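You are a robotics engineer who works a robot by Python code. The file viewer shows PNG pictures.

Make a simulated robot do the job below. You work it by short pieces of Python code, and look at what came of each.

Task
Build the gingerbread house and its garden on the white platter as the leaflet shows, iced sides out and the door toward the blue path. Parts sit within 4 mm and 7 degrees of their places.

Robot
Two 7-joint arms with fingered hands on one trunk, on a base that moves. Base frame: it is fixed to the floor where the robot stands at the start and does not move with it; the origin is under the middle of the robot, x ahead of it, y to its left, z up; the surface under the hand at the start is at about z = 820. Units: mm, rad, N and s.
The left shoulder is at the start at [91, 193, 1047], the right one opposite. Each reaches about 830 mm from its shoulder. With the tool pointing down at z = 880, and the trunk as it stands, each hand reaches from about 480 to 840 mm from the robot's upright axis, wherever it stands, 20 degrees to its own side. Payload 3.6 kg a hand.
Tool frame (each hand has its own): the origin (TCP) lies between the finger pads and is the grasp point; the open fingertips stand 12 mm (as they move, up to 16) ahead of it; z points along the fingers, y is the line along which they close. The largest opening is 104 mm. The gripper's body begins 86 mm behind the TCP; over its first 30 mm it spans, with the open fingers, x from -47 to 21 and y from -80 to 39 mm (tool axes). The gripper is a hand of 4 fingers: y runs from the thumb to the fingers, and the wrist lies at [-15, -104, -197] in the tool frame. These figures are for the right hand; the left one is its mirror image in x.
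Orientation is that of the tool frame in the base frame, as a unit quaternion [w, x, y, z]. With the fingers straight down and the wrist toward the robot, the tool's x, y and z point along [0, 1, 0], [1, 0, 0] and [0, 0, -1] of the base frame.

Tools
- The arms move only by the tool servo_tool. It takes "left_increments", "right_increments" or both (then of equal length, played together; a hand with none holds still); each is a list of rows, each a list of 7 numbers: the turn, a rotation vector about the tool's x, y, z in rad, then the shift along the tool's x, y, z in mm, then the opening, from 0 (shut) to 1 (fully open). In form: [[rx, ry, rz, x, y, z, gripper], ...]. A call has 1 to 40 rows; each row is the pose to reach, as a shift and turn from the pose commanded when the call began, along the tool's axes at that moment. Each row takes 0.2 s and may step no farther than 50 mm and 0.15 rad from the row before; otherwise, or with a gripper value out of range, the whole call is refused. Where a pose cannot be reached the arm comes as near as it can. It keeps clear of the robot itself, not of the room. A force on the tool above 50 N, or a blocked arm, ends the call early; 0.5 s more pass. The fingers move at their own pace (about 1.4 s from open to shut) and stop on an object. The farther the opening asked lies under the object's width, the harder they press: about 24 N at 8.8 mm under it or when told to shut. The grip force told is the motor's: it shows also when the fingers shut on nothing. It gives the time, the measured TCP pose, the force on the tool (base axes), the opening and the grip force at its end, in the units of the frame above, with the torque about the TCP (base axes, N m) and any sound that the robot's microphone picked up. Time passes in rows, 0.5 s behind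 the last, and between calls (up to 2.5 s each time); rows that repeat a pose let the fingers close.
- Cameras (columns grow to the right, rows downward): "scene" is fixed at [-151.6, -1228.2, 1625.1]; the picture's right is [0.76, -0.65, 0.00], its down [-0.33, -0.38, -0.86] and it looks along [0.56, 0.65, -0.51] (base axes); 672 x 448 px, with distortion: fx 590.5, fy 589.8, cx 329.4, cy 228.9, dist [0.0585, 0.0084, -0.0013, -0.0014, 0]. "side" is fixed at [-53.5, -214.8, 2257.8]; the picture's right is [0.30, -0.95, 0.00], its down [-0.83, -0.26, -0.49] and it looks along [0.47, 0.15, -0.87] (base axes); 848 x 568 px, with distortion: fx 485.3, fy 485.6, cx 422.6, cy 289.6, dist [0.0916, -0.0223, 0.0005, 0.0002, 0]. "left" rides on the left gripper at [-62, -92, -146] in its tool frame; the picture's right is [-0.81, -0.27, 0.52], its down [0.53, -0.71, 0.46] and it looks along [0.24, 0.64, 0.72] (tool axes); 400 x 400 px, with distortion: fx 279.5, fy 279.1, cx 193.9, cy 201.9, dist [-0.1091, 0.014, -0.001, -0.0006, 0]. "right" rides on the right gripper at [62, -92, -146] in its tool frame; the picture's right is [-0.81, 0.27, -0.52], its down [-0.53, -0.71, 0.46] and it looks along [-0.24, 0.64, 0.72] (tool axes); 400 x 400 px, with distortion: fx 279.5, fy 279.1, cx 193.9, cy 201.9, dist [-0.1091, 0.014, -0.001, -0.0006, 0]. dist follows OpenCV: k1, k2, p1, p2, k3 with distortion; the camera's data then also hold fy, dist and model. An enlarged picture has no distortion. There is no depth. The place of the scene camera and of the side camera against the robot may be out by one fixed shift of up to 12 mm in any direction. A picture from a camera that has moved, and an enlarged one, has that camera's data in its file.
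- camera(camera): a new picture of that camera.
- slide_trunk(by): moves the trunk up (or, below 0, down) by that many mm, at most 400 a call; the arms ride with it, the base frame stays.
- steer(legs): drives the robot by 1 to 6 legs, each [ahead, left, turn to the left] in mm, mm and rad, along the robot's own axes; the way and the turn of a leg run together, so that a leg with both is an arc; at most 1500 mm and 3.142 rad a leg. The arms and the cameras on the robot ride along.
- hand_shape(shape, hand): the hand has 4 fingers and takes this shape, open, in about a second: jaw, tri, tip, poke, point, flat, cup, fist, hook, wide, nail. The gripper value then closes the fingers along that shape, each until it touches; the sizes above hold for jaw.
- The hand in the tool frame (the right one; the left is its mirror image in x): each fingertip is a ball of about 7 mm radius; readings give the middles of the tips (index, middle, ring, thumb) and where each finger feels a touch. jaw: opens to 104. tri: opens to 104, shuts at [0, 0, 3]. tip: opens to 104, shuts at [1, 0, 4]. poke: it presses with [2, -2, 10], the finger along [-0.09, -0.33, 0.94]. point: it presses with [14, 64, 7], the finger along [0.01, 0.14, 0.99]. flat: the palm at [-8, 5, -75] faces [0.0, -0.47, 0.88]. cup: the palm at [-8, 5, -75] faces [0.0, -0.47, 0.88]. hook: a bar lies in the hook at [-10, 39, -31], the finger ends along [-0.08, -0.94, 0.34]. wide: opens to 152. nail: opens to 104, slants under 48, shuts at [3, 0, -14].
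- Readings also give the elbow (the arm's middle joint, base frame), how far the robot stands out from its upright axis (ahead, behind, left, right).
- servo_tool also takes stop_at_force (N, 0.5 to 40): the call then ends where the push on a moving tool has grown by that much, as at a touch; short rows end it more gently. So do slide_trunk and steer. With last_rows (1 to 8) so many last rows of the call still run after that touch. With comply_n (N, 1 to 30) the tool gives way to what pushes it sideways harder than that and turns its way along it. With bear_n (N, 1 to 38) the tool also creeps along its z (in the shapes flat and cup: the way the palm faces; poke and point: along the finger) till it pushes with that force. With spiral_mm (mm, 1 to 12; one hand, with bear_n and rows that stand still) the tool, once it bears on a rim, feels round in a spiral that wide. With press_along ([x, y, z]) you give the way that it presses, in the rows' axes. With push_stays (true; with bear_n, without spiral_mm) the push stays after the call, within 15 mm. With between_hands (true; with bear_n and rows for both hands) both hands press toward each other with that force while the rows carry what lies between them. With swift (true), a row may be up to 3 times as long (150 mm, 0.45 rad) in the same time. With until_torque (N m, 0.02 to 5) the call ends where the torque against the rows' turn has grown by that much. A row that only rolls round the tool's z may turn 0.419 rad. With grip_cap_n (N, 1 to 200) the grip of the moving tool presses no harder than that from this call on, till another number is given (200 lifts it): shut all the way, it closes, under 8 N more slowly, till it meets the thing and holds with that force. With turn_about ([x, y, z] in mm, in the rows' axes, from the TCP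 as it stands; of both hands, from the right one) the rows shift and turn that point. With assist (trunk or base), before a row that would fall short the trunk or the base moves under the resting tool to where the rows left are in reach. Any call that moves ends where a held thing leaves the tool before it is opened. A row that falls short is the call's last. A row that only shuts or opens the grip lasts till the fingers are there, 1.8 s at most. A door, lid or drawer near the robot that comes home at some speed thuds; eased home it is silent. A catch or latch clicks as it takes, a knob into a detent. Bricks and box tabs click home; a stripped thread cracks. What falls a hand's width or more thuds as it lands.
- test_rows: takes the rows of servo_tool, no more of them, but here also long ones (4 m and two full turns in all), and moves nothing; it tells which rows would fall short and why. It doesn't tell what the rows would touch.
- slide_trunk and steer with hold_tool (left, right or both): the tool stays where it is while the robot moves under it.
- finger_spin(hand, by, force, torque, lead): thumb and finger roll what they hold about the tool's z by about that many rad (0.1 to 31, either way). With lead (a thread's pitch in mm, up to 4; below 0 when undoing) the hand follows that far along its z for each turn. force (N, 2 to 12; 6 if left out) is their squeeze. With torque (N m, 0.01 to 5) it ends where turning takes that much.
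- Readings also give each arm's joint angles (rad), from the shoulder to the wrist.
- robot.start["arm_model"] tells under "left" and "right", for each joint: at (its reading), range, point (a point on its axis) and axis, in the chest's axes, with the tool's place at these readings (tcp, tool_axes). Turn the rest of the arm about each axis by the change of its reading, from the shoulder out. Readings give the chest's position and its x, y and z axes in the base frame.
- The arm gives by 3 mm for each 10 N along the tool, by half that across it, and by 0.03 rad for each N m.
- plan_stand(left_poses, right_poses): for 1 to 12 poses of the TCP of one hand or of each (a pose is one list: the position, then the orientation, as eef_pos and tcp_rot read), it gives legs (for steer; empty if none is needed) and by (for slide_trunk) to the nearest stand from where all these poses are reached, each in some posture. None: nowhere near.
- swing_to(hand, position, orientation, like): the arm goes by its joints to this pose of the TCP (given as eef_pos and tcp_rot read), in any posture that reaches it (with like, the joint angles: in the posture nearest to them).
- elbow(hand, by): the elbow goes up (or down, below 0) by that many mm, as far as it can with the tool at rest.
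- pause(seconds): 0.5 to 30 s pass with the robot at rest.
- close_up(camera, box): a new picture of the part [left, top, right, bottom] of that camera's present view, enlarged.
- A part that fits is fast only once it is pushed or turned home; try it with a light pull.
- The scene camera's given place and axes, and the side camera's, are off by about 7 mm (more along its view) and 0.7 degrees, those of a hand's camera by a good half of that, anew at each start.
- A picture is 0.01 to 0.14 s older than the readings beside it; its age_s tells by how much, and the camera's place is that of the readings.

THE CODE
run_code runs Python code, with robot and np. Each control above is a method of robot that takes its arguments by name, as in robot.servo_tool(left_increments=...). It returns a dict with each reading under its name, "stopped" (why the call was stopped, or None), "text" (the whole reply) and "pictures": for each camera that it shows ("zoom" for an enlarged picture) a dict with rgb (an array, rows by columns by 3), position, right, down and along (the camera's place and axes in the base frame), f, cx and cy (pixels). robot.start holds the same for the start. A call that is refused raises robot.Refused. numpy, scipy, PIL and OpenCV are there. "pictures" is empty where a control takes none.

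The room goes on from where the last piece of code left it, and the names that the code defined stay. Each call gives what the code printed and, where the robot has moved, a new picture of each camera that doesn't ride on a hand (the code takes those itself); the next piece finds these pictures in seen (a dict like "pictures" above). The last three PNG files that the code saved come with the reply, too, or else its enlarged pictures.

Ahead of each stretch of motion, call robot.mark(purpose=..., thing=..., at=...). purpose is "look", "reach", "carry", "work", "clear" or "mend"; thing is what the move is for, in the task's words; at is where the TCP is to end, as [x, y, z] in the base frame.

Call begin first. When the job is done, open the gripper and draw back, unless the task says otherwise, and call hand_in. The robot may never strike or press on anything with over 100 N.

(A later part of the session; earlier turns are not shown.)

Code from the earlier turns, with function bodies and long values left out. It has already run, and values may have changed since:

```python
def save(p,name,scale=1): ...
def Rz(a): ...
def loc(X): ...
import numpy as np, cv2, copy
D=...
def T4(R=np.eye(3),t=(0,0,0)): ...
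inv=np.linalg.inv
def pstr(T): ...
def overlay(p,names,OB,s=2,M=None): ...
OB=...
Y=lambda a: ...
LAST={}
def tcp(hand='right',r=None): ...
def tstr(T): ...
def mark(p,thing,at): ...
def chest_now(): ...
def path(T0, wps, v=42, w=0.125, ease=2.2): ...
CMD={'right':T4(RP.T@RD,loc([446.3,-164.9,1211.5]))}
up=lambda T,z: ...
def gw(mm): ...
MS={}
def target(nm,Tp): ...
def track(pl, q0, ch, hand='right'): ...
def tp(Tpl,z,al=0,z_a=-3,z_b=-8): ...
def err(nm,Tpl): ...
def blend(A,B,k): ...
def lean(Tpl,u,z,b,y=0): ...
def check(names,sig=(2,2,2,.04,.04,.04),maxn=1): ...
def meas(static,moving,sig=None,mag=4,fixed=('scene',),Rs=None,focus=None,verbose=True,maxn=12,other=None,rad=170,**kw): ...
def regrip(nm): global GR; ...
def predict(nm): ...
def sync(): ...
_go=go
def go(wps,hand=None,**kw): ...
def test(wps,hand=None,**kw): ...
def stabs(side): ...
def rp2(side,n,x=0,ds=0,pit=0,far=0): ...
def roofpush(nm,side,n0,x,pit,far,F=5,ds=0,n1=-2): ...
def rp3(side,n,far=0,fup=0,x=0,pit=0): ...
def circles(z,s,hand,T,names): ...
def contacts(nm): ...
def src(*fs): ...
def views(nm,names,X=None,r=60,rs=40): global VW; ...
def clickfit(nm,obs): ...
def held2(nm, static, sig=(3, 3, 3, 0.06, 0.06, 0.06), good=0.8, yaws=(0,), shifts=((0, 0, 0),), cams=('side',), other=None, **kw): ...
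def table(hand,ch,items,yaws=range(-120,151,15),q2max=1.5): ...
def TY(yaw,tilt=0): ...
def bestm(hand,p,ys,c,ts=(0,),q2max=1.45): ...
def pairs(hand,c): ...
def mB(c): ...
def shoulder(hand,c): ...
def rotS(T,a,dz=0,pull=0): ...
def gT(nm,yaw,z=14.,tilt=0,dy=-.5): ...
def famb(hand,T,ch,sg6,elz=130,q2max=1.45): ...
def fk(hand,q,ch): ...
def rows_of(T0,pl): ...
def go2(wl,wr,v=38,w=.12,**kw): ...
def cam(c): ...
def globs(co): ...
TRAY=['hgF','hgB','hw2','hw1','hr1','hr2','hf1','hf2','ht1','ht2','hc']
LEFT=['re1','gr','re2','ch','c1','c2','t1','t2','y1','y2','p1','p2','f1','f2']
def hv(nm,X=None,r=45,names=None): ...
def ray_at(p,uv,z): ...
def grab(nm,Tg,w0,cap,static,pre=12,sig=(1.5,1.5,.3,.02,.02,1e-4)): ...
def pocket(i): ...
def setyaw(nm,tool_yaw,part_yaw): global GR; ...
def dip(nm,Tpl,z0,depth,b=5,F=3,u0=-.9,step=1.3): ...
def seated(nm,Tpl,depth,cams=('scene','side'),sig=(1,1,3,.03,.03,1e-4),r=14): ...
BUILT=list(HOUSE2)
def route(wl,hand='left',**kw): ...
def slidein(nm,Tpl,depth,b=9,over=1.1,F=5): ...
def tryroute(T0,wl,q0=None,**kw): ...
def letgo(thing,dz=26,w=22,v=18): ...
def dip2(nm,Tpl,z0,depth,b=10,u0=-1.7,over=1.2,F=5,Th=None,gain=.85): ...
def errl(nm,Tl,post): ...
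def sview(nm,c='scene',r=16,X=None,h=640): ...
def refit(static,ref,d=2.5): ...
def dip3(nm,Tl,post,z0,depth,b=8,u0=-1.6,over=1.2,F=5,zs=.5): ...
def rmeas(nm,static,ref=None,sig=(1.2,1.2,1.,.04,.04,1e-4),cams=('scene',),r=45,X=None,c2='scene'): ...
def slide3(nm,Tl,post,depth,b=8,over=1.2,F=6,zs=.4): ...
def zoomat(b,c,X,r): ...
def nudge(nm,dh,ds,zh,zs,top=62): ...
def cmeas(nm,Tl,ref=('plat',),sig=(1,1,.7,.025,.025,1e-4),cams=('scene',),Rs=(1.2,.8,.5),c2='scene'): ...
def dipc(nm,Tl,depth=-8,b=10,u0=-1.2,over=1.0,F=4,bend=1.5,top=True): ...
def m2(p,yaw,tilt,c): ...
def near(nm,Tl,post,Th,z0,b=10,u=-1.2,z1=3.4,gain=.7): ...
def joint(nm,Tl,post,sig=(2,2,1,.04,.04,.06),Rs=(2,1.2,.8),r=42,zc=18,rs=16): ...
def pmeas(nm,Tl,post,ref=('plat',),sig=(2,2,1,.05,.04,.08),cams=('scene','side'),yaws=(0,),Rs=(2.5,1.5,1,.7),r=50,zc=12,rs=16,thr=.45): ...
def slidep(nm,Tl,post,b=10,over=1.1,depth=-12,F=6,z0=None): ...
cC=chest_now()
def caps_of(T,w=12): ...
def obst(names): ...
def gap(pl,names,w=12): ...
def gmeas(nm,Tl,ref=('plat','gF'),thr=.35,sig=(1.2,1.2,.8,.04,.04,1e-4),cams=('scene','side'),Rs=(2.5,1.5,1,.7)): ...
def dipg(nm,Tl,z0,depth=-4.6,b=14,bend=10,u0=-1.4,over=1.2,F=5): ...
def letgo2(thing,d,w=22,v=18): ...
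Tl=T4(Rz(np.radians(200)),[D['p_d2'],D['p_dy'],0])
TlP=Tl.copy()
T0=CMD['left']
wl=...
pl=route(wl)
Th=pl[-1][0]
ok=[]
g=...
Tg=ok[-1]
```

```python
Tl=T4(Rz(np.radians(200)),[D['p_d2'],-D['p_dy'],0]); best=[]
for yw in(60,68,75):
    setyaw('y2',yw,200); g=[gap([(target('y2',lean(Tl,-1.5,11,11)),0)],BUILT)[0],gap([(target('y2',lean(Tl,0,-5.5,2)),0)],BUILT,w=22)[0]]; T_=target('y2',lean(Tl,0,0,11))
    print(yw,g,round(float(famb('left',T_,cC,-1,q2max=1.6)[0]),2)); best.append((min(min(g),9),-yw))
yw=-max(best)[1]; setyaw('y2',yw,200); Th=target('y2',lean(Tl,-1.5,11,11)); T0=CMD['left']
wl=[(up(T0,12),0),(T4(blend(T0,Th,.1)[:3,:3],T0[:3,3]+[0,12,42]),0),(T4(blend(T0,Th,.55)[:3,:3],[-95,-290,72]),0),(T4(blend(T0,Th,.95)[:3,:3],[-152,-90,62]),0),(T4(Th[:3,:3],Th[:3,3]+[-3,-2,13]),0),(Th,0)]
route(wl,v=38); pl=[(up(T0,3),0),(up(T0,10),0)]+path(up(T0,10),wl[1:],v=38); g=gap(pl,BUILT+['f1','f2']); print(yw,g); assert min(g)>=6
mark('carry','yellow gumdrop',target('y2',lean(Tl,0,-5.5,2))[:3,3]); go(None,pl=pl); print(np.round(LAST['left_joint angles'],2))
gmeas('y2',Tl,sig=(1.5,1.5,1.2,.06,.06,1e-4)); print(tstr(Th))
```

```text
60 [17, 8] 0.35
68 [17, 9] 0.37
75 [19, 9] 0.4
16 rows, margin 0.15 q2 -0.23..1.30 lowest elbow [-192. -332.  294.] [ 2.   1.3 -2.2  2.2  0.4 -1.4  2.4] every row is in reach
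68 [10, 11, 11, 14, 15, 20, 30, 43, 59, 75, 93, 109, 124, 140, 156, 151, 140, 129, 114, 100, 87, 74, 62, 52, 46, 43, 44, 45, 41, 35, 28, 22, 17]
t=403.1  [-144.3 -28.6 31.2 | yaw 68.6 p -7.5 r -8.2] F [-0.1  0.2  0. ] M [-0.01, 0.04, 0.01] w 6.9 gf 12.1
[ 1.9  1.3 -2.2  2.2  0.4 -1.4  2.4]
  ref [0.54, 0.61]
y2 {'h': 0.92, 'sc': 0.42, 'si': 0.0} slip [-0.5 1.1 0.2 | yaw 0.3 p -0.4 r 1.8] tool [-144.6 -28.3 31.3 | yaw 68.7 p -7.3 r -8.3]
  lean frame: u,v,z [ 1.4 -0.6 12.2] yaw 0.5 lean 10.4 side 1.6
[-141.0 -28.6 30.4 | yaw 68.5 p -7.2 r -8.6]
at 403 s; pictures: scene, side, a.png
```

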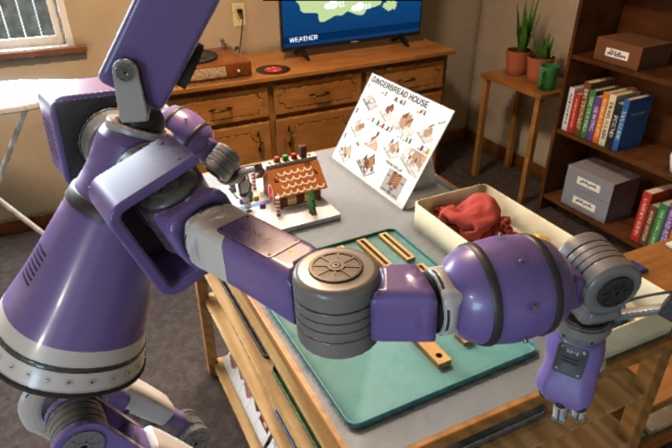

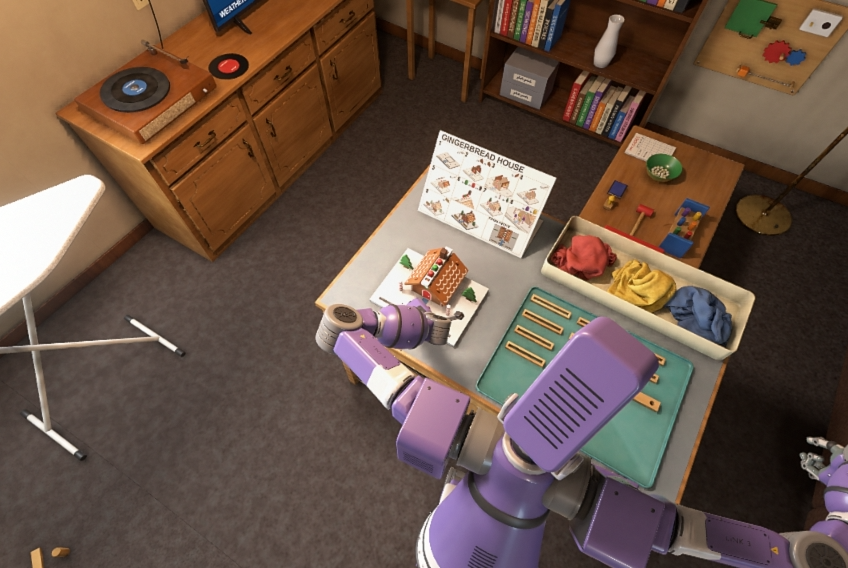

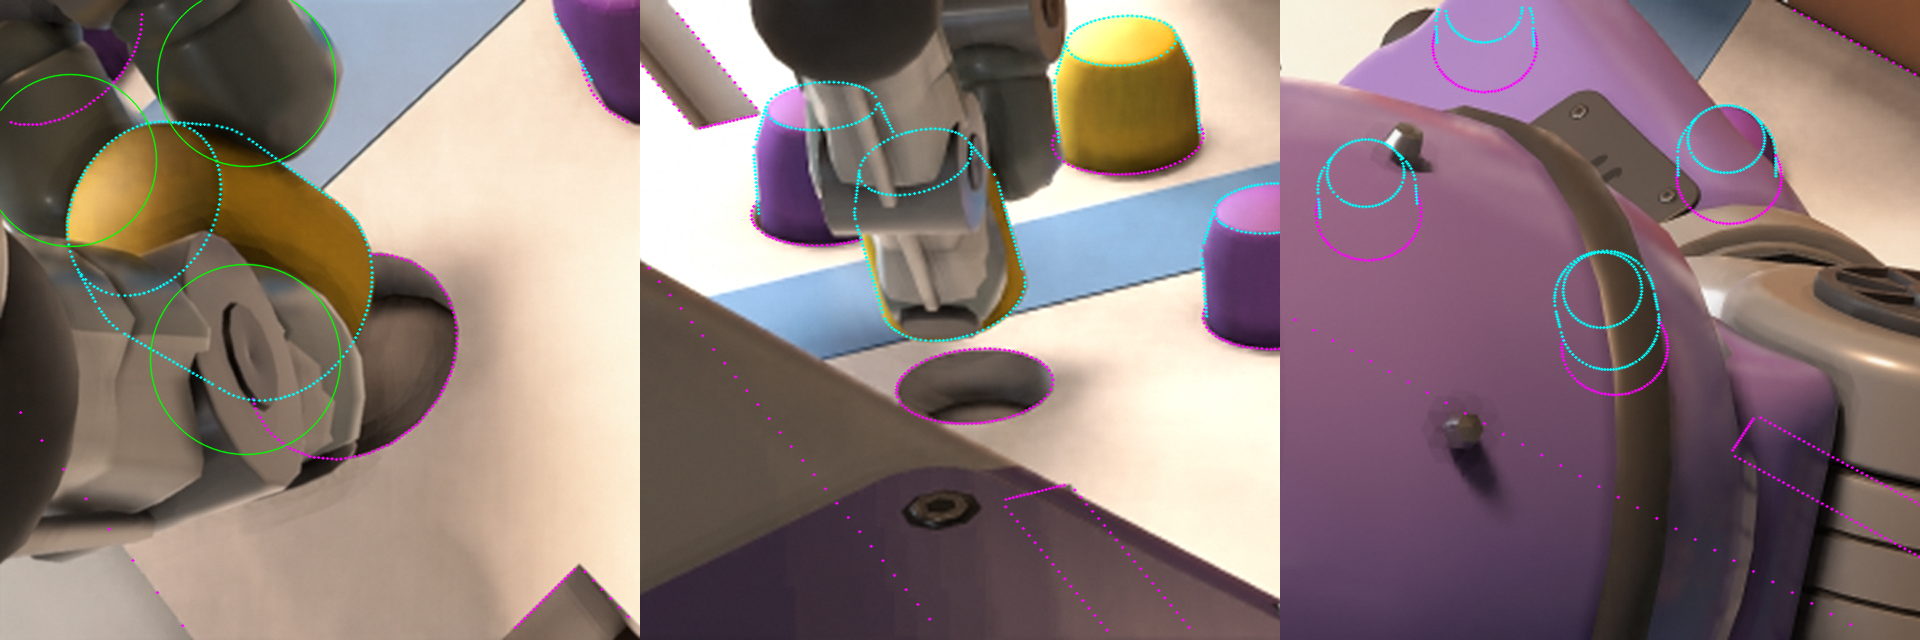

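```python
CMD['left']=blend(Th,MS['T'],.75)
dipg('y2',Tl,9.5,depth=-5,b=11,bend=2,F=4.5); gmeas('y2',Tl,thr=.2)
for n in('f1','f2'):
    print(n,[gap([(gT(n,0,z=zz,dy=1),0)],[m for m in('f1','f2') if m!=n],w=20)[0] for zz in(20,)])
for s_ in(1,-1): print([gap([(T4(Y(0),[D['p_fx']+1,s_*D['p_fy'],20+3.7+dz]),0)],BUILT,w=20)[0] for dz in(-11.3,0,12,30)])
```

```text
t=406.0  [-139.8 -27.9 13.3 | yaw 67.5 p -2.7 r -1.4] F [-1.3  1.   1.4] M [-0.03, -0.02, -0.01] w 7.0 gf 11.4
  ref [0.46, 0.16]
y2 {'h': 0.92, 'sc': 0.0, 'si': 0.0} slip [0.5 -0.3 0.1 | yaw -0.0 p -0.7 r -1.0] tool [-139.2 -28.3 13.7 | yaw 67.6 p -2.8 r -1.5]
  lean frame: u,v,z [-0.5  0.7 -5.6] yaw -0.2 lean 1.7 side -0.7
f1 [14]
f2 [20]
[1, 2, 8, 16]
[0, 2, 8, 16]
at 406 s; pictures: scene, side, a.png
```

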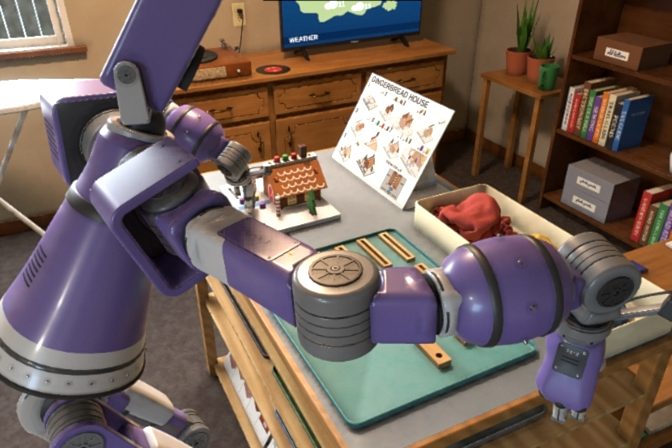

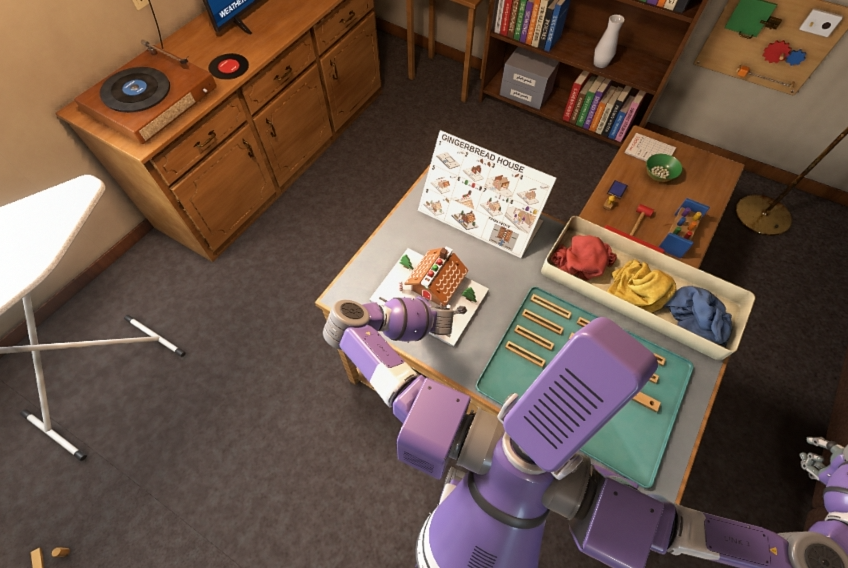

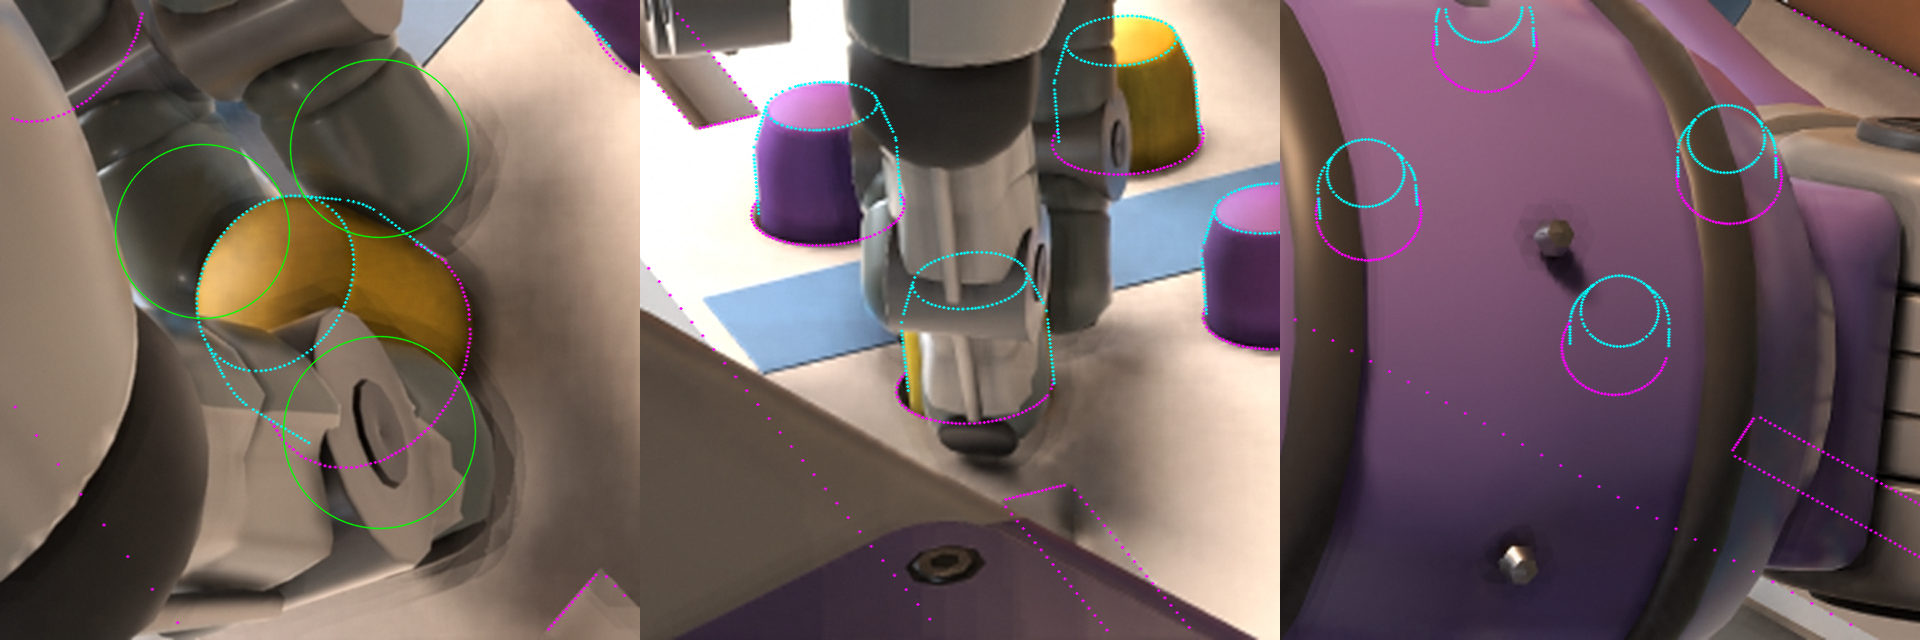

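```python
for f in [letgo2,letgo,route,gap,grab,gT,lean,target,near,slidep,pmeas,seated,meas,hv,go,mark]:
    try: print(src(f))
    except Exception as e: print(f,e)
print(D)
print(LEFT,TRAY,BUILT)
for n in ['f1','f2']: print(n,pstr(OB[n]['T']), OB[n].keys())
```

```text
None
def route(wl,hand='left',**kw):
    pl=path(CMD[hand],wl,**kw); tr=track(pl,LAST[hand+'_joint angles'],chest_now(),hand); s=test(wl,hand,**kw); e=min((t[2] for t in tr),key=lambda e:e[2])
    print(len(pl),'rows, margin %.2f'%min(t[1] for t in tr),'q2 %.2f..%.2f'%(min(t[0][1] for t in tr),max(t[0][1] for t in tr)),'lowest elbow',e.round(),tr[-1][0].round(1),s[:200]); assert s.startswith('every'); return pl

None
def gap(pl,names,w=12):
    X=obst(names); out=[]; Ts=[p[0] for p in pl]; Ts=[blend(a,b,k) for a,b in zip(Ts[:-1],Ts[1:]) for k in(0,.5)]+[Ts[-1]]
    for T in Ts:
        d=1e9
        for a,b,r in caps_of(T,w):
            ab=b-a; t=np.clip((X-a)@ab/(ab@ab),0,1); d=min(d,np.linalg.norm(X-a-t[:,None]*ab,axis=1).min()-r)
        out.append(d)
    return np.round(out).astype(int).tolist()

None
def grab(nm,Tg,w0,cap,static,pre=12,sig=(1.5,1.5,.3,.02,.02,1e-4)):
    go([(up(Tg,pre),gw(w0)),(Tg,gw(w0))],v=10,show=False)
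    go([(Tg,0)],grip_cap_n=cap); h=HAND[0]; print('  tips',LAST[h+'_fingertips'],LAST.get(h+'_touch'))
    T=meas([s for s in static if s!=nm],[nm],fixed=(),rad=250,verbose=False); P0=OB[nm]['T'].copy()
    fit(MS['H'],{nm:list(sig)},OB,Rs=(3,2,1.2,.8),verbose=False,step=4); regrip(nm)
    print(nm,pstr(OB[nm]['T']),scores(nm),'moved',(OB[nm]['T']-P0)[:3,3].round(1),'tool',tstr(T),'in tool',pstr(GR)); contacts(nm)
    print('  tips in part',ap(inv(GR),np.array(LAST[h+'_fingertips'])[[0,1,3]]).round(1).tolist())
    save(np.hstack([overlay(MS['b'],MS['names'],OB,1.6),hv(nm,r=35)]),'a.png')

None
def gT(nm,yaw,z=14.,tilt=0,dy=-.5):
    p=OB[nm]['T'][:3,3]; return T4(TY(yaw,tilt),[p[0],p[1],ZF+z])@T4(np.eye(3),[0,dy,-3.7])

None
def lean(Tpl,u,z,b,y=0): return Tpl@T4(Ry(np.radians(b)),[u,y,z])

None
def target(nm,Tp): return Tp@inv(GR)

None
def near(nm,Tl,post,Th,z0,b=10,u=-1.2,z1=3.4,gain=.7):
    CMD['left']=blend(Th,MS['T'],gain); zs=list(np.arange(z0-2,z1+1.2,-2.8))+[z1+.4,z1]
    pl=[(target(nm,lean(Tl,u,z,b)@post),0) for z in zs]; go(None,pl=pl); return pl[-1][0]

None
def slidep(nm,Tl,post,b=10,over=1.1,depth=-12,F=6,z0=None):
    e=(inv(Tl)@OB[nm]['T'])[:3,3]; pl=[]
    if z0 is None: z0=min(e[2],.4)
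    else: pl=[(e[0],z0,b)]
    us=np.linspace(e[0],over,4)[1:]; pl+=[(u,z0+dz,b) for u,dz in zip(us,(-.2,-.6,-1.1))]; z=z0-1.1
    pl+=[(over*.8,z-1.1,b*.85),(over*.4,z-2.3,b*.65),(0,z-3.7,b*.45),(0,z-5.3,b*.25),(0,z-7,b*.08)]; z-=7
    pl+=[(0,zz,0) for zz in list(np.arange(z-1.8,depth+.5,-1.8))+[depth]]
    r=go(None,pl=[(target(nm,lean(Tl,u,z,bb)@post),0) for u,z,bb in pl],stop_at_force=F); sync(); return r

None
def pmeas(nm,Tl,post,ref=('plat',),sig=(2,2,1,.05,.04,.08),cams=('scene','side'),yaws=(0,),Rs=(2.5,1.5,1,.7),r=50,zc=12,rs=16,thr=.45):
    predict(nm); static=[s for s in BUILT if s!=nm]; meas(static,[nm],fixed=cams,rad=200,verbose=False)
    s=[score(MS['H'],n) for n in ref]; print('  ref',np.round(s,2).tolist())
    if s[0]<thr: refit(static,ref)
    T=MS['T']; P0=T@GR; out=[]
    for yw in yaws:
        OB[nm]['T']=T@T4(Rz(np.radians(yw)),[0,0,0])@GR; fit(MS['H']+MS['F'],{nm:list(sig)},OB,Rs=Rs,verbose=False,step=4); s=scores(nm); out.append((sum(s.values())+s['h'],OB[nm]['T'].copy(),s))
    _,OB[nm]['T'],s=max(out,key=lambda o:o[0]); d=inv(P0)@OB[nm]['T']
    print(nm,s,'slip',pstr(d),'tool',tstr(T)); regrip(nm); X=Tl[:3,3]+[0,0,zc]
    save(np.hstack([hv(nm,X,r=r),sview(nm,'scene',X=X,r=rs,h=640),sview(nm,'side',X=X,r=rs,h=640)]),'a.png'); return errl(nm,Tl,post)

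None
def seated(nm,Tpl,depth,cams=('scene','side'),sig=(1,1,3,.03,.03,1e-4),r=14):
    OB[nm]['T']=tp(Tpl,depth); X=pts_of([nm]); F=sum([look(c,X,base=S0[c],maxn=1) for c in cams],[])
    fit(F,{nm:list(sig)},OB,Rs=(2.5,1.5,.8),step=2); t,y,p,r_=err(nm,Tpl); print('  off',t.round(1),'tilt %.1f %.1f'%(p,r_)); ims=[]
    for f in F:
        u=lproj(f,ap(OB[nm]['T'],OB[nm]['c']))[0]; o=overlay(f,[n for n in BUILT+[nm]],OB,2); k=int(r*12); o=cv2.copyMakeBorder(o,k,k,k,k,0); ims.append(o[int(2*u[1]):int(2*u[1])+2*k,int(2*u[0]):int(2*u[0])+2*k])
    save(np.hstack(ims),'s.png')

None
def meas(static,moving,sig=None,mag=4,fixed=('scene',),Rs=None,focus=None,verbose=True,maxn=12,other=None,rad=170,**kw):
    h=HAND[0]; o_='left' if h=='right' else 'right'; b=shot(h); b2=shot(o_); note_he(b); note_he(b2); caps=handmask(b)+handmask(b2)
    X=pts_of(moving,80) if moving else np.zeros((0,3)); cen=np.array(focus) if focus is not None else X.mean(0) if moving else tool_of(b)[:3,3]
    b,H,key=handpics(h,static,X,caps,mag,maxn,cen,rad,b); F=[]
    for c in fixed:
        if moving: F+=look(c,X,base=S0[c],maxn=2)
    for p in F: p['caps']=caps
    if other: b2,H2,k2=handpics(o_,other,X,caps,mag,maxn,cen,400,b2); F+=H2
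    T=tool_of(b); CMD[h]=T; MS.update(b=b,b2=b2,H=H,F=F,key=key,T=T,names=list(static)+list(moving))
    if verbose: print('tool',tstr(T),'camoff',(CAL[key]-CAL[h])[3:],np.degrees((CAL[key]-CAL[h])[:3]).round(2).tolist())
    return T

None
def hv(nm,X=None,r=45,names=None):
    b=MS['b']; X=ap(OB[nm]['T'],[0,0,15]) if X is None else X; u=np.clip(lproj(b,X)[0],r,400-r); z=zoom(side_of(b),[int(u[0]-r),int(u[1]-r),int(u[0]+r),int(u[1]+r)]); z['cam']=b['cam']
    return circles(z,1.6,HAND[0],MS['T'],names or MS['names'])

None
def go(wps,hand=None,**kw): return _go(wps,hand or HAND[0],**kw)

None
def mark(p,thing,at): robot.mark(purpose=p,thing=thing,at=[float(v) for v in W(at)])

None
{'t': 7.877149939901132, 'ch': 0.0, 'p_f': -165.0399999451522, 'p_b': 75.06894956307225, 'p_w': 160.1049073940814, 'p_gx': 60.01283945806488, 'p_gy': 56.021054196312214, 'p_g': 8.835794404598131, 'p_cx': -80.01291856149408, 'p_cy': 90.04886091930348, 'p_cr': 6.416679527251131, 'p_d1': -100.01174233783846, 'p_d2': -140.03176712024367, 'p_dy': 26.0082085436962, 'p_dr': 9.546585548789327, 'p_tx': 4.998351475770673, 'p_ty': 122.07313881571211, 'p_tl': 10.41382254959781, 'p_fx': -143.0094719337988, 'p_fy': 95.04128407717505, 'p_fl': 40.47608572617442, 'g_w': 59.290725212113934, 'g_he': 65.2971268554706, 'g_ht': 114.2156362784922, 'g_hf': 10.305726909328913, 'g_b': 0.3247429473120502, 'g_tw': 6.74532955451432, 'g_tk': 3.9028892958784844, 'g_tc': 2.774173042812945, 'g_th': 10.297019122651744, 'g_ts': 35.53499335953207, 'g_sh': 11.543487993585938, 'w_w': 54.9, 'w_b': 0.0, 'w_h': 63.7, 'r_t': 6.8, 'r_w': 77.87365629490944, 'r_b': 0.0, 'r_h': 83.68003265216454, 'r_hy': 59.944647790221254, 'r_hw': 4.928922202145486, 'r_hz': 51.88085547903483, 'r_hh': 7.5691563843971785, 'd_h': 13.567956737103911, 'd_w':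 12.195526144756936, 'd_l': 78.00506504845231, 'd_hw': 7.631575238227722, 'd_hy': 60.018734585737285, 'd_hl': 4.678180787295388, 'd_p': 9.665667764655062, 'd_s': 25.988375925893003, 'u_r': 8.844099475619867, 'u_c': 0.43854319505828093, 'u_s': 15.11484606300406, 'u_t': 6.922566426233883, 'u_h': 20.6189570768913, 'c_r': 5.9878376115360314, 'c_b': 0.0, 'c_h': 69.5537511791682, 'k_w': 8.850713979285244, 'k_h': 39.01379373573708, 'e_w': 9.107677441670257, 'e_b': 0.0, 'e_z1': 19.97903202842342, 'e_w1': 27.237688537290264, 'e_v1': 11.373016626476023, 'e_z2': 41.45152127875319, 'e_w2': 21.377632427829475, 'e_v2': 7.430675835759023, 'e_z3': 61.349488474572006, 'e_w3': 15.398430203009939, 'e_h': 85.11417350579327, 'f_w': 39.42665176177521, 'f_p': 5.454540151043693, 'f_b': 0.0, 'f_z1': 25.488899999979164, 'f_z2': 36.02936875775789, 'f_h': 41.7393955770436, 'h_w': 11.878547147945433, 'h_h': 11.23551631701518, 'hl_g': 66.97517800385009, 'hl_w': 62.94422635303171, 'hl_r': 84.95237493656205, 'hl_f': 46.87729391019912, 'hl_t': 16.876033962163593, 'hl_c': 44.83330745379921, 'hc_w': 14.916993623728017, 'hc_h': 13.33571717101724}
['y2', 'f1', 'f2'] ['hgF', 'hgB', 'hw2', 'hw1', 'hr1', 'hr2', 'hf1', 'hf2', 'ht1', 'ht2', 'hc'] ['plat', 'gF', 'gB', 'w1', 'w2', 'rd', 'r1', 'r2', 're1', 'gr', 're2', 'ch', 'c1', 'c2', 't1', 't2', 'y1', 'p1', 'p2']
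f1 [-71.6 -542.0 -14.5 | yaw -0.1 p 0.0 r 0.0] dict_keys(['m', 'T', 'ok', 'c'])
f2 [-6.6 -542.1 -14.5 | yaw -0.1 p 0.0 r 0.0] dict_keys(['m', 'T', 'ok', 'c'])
at 406 s; pictures: none, as the robot has not moved
```

```python
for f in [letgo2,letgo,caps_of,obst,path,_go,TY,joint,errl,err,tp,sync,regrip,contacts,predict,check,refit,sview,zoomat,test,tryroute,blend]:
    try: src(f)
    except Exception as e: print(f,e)
print(tstr(tcp('left')),LAST['left_joint angles'])
for c in ['scene','side']:
    r=robot.camera(camera=c)
    save(r['pictures'][c]['rgb'],c+'.png')
```

```text
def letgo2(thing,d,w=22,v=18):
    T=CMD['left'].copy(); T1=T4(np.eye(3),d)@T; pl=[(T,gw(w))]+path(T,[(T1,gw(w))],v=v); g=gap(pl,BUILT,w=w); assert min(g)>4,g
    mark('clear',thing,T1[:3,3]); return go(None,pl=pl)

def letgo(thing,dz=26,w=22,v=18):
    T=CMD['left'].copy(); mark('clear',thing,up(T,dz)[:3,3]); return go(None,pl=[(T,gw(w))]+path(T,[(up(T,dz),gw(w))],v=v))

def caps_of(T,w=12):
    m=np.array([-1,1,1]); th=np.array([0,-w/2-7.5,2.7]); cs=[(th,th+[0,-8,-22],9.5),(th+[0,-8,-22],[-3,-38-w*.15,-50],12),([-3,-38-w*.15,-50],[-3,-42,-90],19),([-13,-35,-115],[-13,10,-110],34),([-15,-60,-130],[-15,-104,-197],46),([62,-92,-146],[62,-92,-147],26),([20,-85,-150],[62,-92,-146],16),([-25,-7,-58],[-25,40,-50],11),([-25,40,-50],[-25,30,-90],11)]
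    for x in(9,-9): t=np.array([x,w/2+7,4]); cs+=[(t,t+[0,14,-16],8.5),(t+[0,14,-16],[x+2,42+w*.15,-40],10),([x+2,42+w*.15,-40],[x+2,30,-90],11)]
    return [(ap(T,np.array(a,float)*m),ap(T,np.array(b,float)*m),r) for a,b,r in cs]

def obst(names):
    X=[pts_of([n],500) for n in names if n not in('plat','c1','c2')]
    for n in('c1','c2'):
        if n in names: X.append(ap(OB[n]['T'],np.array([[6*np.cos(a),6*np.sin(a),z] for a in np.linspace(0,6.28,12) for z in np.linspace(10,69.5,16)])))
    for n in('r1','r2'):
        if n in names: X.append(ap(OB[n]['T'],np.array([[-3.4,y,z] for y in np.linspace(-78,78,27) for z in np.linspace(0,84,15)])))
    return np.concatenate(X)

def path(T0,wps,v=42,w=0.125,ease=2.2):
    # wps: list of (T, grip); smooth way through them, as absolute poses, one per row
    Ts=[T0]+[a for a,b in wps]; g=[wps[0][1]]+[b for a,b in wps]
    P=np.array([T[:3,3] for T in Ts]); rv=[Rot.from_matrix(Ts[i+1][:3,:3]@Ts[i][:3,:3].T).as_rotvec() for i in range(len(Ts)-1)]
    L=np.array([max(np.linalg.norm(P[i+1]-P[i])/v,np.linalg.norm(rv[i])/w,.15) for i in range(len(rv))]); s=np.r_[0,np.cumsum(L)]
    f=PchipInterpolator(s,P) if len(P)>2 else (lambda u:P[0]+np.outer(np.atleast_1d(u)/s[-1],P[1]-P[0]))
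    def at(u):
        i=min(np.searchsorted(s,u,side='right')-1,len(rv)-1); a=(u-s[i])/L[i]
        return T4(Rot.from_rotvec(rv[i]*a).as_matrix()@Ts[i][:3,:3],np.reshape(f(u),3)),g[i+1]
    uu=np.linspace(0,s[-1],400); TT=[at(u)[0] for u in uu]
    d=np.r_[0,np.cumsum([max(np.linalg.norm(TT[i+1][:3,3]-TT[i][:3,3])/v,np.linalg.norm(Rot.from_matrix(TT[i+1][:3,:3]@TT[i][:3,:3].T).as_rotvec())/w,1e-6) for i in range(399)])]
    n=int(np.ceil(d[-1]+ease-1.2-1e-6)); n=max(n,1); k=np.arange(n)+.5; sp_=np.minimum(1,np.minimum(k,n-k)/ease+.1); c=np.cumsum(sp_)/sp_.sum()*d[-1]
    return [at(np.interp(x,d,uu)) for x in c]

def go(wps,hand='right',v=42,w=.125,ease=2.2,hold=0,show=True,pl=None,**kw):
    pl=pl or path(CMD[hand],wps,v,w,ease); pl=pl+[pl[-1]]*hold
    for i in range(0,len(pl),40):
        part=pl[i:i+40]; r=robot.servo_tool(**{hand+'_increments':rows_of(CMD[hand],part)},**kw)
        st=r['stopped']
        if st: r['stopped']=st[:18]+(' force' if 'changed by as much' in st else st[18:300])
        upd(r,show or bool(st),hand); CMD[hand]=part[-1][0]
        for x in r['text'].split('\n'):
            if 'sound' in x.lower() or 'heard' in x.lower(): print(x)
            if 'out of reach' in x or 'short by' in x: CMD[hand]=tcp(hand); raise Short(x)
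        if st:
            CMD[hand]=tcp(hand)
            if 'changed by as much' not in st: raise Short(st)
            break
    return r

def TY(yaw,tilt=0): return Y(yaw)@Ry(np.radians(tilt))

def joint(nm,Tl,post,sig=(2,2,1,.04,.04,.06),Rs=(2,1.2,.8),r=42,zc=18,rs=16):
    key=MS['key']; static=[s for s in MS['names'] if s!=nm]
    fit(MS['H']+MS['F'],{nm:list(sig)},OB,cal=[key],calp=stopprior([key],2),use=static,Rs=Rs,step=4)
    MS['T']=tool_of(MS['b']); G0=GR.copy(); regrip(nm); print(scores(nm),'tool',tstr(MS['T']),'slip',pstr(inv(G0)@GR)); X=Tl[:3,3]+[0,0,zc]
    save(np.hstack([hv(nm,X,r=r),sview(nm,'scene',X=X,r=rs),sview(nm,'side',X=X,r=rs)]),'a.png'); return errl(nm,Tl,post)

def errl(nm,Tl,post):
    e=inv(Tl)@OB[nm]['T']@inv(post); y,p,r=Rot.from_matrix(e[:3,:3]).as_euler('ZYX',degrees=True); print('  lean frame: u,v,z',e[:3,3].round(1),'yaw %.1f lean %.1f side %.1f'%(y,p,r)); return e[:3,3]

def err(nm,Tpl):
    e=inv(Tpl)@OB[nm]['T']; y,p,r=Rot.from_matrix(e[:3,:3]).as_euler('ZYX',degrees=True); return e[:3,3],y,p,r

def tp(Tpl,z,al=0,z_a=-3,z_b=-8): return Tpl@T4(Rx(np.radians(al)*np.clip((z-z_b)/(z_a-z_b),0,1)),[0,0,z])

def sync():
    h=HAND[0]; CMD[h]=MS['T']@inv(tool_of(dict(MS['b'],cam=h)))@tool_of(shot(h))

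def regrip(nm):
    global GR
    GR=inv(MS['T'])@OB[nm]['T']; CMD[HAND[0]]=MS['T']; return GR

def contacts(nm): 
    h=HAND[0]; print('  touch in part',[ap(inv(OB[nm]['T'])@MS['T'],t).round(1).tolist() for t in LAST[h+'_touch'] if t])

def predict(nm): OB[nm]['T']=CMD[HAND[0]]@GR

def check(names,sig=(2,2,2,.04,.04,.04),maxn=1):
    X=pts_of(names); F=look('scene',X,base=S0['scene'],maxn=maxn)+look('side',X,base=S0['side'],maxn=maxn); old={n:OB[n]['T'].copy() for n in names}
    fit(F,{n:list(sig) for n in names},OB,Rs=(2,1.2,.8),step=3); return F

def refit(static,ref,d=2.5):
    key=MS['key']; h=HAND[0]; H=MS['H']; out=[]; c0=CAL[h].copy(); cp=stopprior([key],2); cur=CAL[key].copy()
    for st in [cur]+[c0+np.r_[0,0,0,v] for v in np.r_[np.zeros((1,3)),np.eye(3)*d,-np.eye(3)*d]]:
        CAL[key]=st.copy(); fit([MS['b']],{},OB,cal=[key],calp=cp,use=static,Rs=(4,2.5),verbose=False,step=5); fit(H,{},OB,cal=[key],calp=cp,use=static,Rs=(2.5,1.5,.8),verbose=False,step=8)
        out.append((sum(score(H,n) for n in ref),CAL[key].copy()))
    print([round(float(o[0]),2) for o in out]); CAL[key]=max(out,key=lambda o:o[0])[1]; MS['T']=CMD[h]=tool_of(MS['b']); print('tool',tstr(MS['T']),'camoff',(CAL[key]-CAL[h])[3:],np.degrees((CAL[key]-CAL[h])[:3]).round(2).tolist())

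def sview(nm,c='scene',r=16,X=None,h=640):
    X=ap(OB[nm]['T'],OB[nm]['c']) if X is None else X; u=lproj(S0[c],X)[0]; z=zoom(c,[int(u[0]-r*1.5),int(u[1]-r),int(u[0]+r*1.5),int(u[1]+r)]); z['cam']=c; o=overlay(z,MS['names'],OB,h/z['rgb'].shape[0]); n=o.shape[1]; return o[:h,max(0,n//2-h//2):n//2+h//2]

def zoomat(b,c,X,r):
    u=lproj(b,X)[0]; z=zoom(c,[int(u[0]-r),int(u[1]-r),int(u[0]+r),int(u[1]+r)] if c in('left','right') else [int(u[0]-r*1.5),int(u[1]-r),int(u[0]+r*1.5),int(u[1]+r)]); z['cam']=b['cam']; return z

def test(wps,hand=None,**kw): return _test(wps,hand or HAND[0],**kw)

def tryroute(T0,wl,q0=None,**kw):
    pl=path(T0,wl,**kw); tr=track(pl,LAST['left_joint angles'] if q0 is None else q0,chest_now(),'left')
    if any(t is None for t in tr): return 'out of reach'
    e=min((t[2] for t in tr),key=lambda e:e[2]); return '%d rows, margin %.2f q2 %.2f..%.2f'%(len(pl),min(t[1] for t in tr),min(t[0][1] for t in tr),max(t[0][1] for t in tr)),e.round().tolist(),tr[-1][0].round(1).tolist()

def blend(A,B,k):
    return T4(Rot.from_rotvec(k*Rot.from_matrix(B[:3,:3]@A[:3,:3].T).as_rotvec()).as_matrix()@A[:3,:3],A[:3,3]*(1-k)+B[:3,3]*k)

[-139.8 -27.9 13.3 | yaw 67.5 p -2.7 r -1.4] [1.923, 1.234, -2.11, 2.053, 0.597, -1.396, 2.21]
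at 406 s; pictures: scene.png, side.png
```

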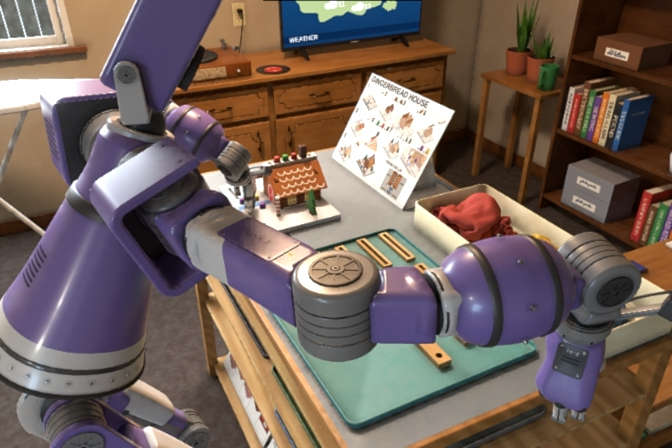

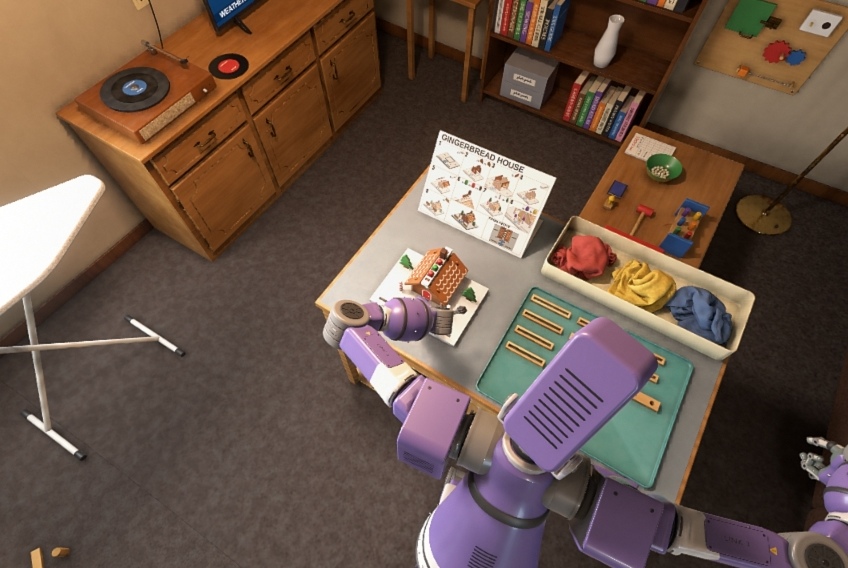

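```python
POST=T4(Rz(np.pi),[0,0,0])
FS={'f1':T4(Rz(np.pi),[D['p_fx'],D['p_fy'],0]),'f2':T4(Rz(np.pi),[D['p_fx'],-D['p_fy'],0])}
def fgT(n,off,z=21): return T4(np.eye(3),[0,off,0])@gT(n,0,z=z,dy=1)
for n,s in(('f1',1),('f2',-1)):
    for off in(0,14,17,20,24):
        Tg=fgT(n,s*off); G=inv(Tg)@OB[n]['T']
        print(n,off,[gap([(lean(FS[n],0,z,b)@POST@inv(G),0)]*2,BUILT,w=w)[0] for z,b,w in((-11.3,0,8),(-11.3,0,20),(-7,1,8),(0,10,8),(12,10,8),(30,0,20))], gap([(Tg,0)]*2,['f2'] if n=='f1' else ['hr1','hr2','ht1','ht2'],w=20)[0])
print({k:pstr(OB[k]['T']) for k in TRAY})
T0=tcp('left'); Tg=fgT('f1',20)
wl=[(T4(np.eye(3),[-4,0,26])@T0,gw(21)),(T4(TY(55),[-155,-80,75]),gw(20)),(T4(TY(20),[-125,-330,90]),gw(20)),(up(Tg,45),gw(20)),(up(Tg,30),gw(20))]
print(tryroute(T0,wl)); print(gap(path(T0,wl),BUILT+['f1','f2'],w=21))
print(tstr(Tg))
```

```text
f1 0 [2, 1, 3, 17, 23, 16] 15
f1 14 [3, 2, 4, 18, 23, 17] 14
f1 17 [5, 4, 6, 19, 24, 18] 15
f1 20 [7, 5, 8, 20, 25, 20] 15
f1 24 [9, 8, 10, 22, 27, 22] 14
f2 0 [2, 0, 3, 17, 23, 17] 23
f2 14 [5, 4, 6, 19, 24, 18] 23
f2 17 [6, 6, 8, 20, 25, 19] 23
f2 20 [6, 6, 9, 21, 26, 20] 23
f2 24 [7, 7, 10, 24, 28, 22] 23
{'hgF': '[58.4 -361.9 -14.5 | yaw -0.1 p 0.0 r 0.0]', 'hgB': '[123.4 -362.1 -14.5 | yaw -0.0 p 0.0 r 0.0]', 'hw2': '[-6.6 -361.9 -14.5 | yaw -0.1 p 0.0 r 0.0]', 'hw1': '[-71.5 -361.7 -14.5 | yaw -0.1 p 0.0 r 0.0]', 'hr1': '[58.2 -541.9 -14.5 | yaw -0.1 p 0.0 r 0.0]', 'hr2': '[123.1 -542.0 -14.5 | yaw -0.1 p 0.0 r 0.0]', 'hf1': '[-71.8 -541.8 -14.5 | yaw -0.0 p 0.0 r 0.0]', 'hf2': '[-6.8 -541.9 -14.5 | yaw -0.1 p 0.0 r 0.0]', 'ht1': '[57.8 -712.0 -14.5 | yaw -0.1 p 0.0 r 0.0]', 'ht2': '[122.8 -712.1 -14.5 | yaw -0.3 p 0.0 r 0.0]', 'hc': '[-22.1 -711.8 -14.5 | yaw -0.1 p 0.0 r 0.0]'}
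('15 rows, margin 0.09 q2 0.06..1.33', [-175.0, -240.0, 348.0], [1.9, 0.1, -2.0, 1.8, 0.7, -1.3, 1.9])
[16, 24, 30, 30, 37, 44, 43, 49, 62, 74, 90, 108, 127, 145, 164, 181, 174, 153, 132, 112, 93, 74, 57, 42, 33, 26, 19, 13, 7]
[-70.6 -522.0 10.2 | yaw 0.0 p 0.0 r 0.0]
at 406 s; pictures: none, as the robot has not moved
```

```python
T0=T4(np.eye(3),[-4,0,26])@tcp('left'); Tg=fgT('f1',21)
for mids in ([(58,-148,-75,66),(30,-70,-240,60),(8,-50,-420,60)],[(60,-146,-70,60),(35,-90,-210,50),(10,-55,-400,55)],[(60,-146,-70,60),(45,-90,-210,50),(25,-55,-400,55)],[(60,-146,-70,60),(30,-75,-230,45),(8,-45,-380,50)]):
    wl=[(T4(TY(m[0]),m[1:]),gw(20)) for m in mids]+[(up(Tg,40),gw(20)),(up(Tg,30),gw(20))]
    print(tryroute(T0,wl),min(gap(path(T0,wl),BUILT+TRAY+['f1','f2'],w=21)[:-4]))
pl=path(T0,wl); tr=track(pl,LAST['left_joint angles'],chest_now(),'left')
for p,t in zip(pl,tr): print(tstr(p[0]),t[0].round(2),round(t[1],2))
```

```text
('14 rows, margin 0.24 q2 0.06..1.30', [-175.0, -239.0, 349.0], [1.9, 0.1, -2.0, 1.8, 0.7, -1.3, 1.9]) 20
('14 rows, margin 0.26 q2 0.06..1.30', [-175.0, -239.0, 349.0], [1.9, 0.1, -2.0, 1.8, 0.7, -1.3, 1.9]) 15
('15 rows, margin 0.27 q2 0.06..1.30', [-175.0, -239.0, 349.0], [1.9, 0.1, -2.0, 1.8, 0.7, -1.3, 1.9]) 15
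('14 rows, margin 0.26 q2 0.06..1.30', [-175.0, -239.0, 349.0], [1.9, 0.1, -2.0, 1.8, 0.7, -1.3, 1.9]) 14
[-145.2 -39.9 47.2 | yaw 65.3 p -2.0 r -1.0] [ 1.9  1.3 -2.   2.1  0.6 -1.5  2.1] 0.36
[-146.0 -70.1 60.0 | yaw 60.0 p 0.0 r 0.0] [ 1.9  1.3 -1.9  2.2  0.7 -1.5  2. ] 0.3
[-137.0 -109.7 57.6 | yaw 52.5 p 0.0 r 0.0] [ 1.9  1.2 -2.   2.3  0.7 -1.5  2. ] 0.26
[-116.7 -148.3 52.6 | yaw 45.1 p 0.0 r 0.0] [ 1.9  1.1 -2.   2.2  0.6 -1.5  2. ] 0.28
[-94.3 -186.0 47.7 | yaw 38.1 p 0.0 r 0.0] [ 1.9  1.  -2.   2.2  0.6 -1.4  2. ] 0.33
[-76.2 -225.9 45.0 | yaw 30.7 p 0.0 r 0.0] [ 1.9  0.8 -2.   2.1  0.6 -1.4  1.9] 0.37
[-64.3 -268.2 45.8 | yaw 24.3 p 0.0 r 0.0] [ 2.   0.7 -2.   2.1  0.7 -1.4  1.9] 0.41
[-53.5 -310.9 47.8 | yaw 18.0 p 0.0 r 0.0] [ 2.   0.6 -2.   2.1  0.7 -1.3  1.9] 0.45
[-46.3 -354.4 49.6 | yaw 11.7 p 0.0 r 0.0] [ 2.   0.5 -2.   2.   0.7 -1.3  1.9] 0.5
[-46.0 -398.4 50.0 | yaw 7.1 p 0.0 r 0.0] [ 2.   0.4 -2.   2.   0.7 -1.3  1.8] 0.54
[-52.5 -442.0 50.1 | yaw 5.1 p 0.0 r 0.0] [ 2.   0.3 -2.   1.9  0.7 -1.3  1.9] 0.58
[-61.7 -485.1 50.2 | yaw 3.2 p 0.0 r 0.0] [ 2.   0.2 -2.   1.9  0.8 -1.4  1.9] 0.57
[-70.0 -518.5 50.2 | yaw 0.8 p 0.0 r 0.0] [ 2.   0.1 -2.   1.8  0.8 -1.3  1.9] 0.47
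[-70.6 -521.0 40.2 | yaw 0.0 p 0.0 r 0.0] [ 1.9  0.1 -2.   1.8  0.8 -1.3  1.9] 0.47
at 406 s; pictures: none, as the robot has not moved
```

```python
TlP=Tl.copy(); CMD['left']=tcp('left'); letgo2('yellow gumdrop',[-4,0,26],w=21); LEFT.remove('y2')
Tg=fgT('f1',21); Th=up(Tg,35)
wl=[(T4(TY(m[0]),m[1:]),gw(20)) for m in [(58,-148,-75,66),(30,-70,-240,62),(8,-50,-420,64)]]+[(up(Tg,48),gw(20)),(Th,gw(20))]
pl=route(wl); g=gap(pl,BUILT+TRAY+['f1','f2'],w=21); print(g); assert min(g)>8
mark('reach','fence',Tg[:3,3]); go(None,pl=pl)
seated('y2',TlP,-6.8,sig=(.5,.5,2,.04,.04,1e-4)); BUILT.append('y2')
meas(TRAY+LEFT,[],fixed=(),focus=OB['f1']['T'][:3,3],rad=260)
save(np.hstack([overlay(MS['b'],MS['names'],OB,1.6),hv('f1',r=55)]),'a.png')
```

```text
t=408.0  [-142.8 -29.0 39.5 | yaw 67.5 p -2.7 r -1.4] F [-0.5 -0.9 -0.4] M [-0.0, 0.01, -0.01] w 20.7 gf 0.0
14 rows, margin 0.24 q2 0.07..1.30 lowest elbow [-174. -238.  353.] [ 1.9  0.1 -2.   1.8  0.8 -1.3  1.9] every row is in reach
[30, 28, 28, 31, 24, 20, 25, 37, 54, 68, 76, 67, 57, 53, 54, 55, 55, 55, 56, 55, 58, 42, 28, 23, 23, 17, 12]
t=411.2  [-68.4 -518.9 44.4 | yaw 0.0 p 0.4 r 0.3] F [-0.  -0.4  0.1] M [0.06, -0.02, -0.01] w 19.4 gf 0.1
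y2 [-139.6 -26.4 -6.5 | yaw -160.0 p 0.1 r -0.4] sd [0.17, 0.26, 0.29, 1.28, 1.13, 0.01] {'scene': '53/69 0.07', 'side': '49/61 0.08'}
  off [-0.2  0.5 -6.5] tilt 0.1 -0.4
tool [-67.3 -520.1 43.1 | yaw 0.2 p 0.4 r 0.3] camoff [-1.3 -0.5  0.7] [-0.02, -0.12, -0.02]
at 411 s; pictures: scene, side, s.png, a.png
```

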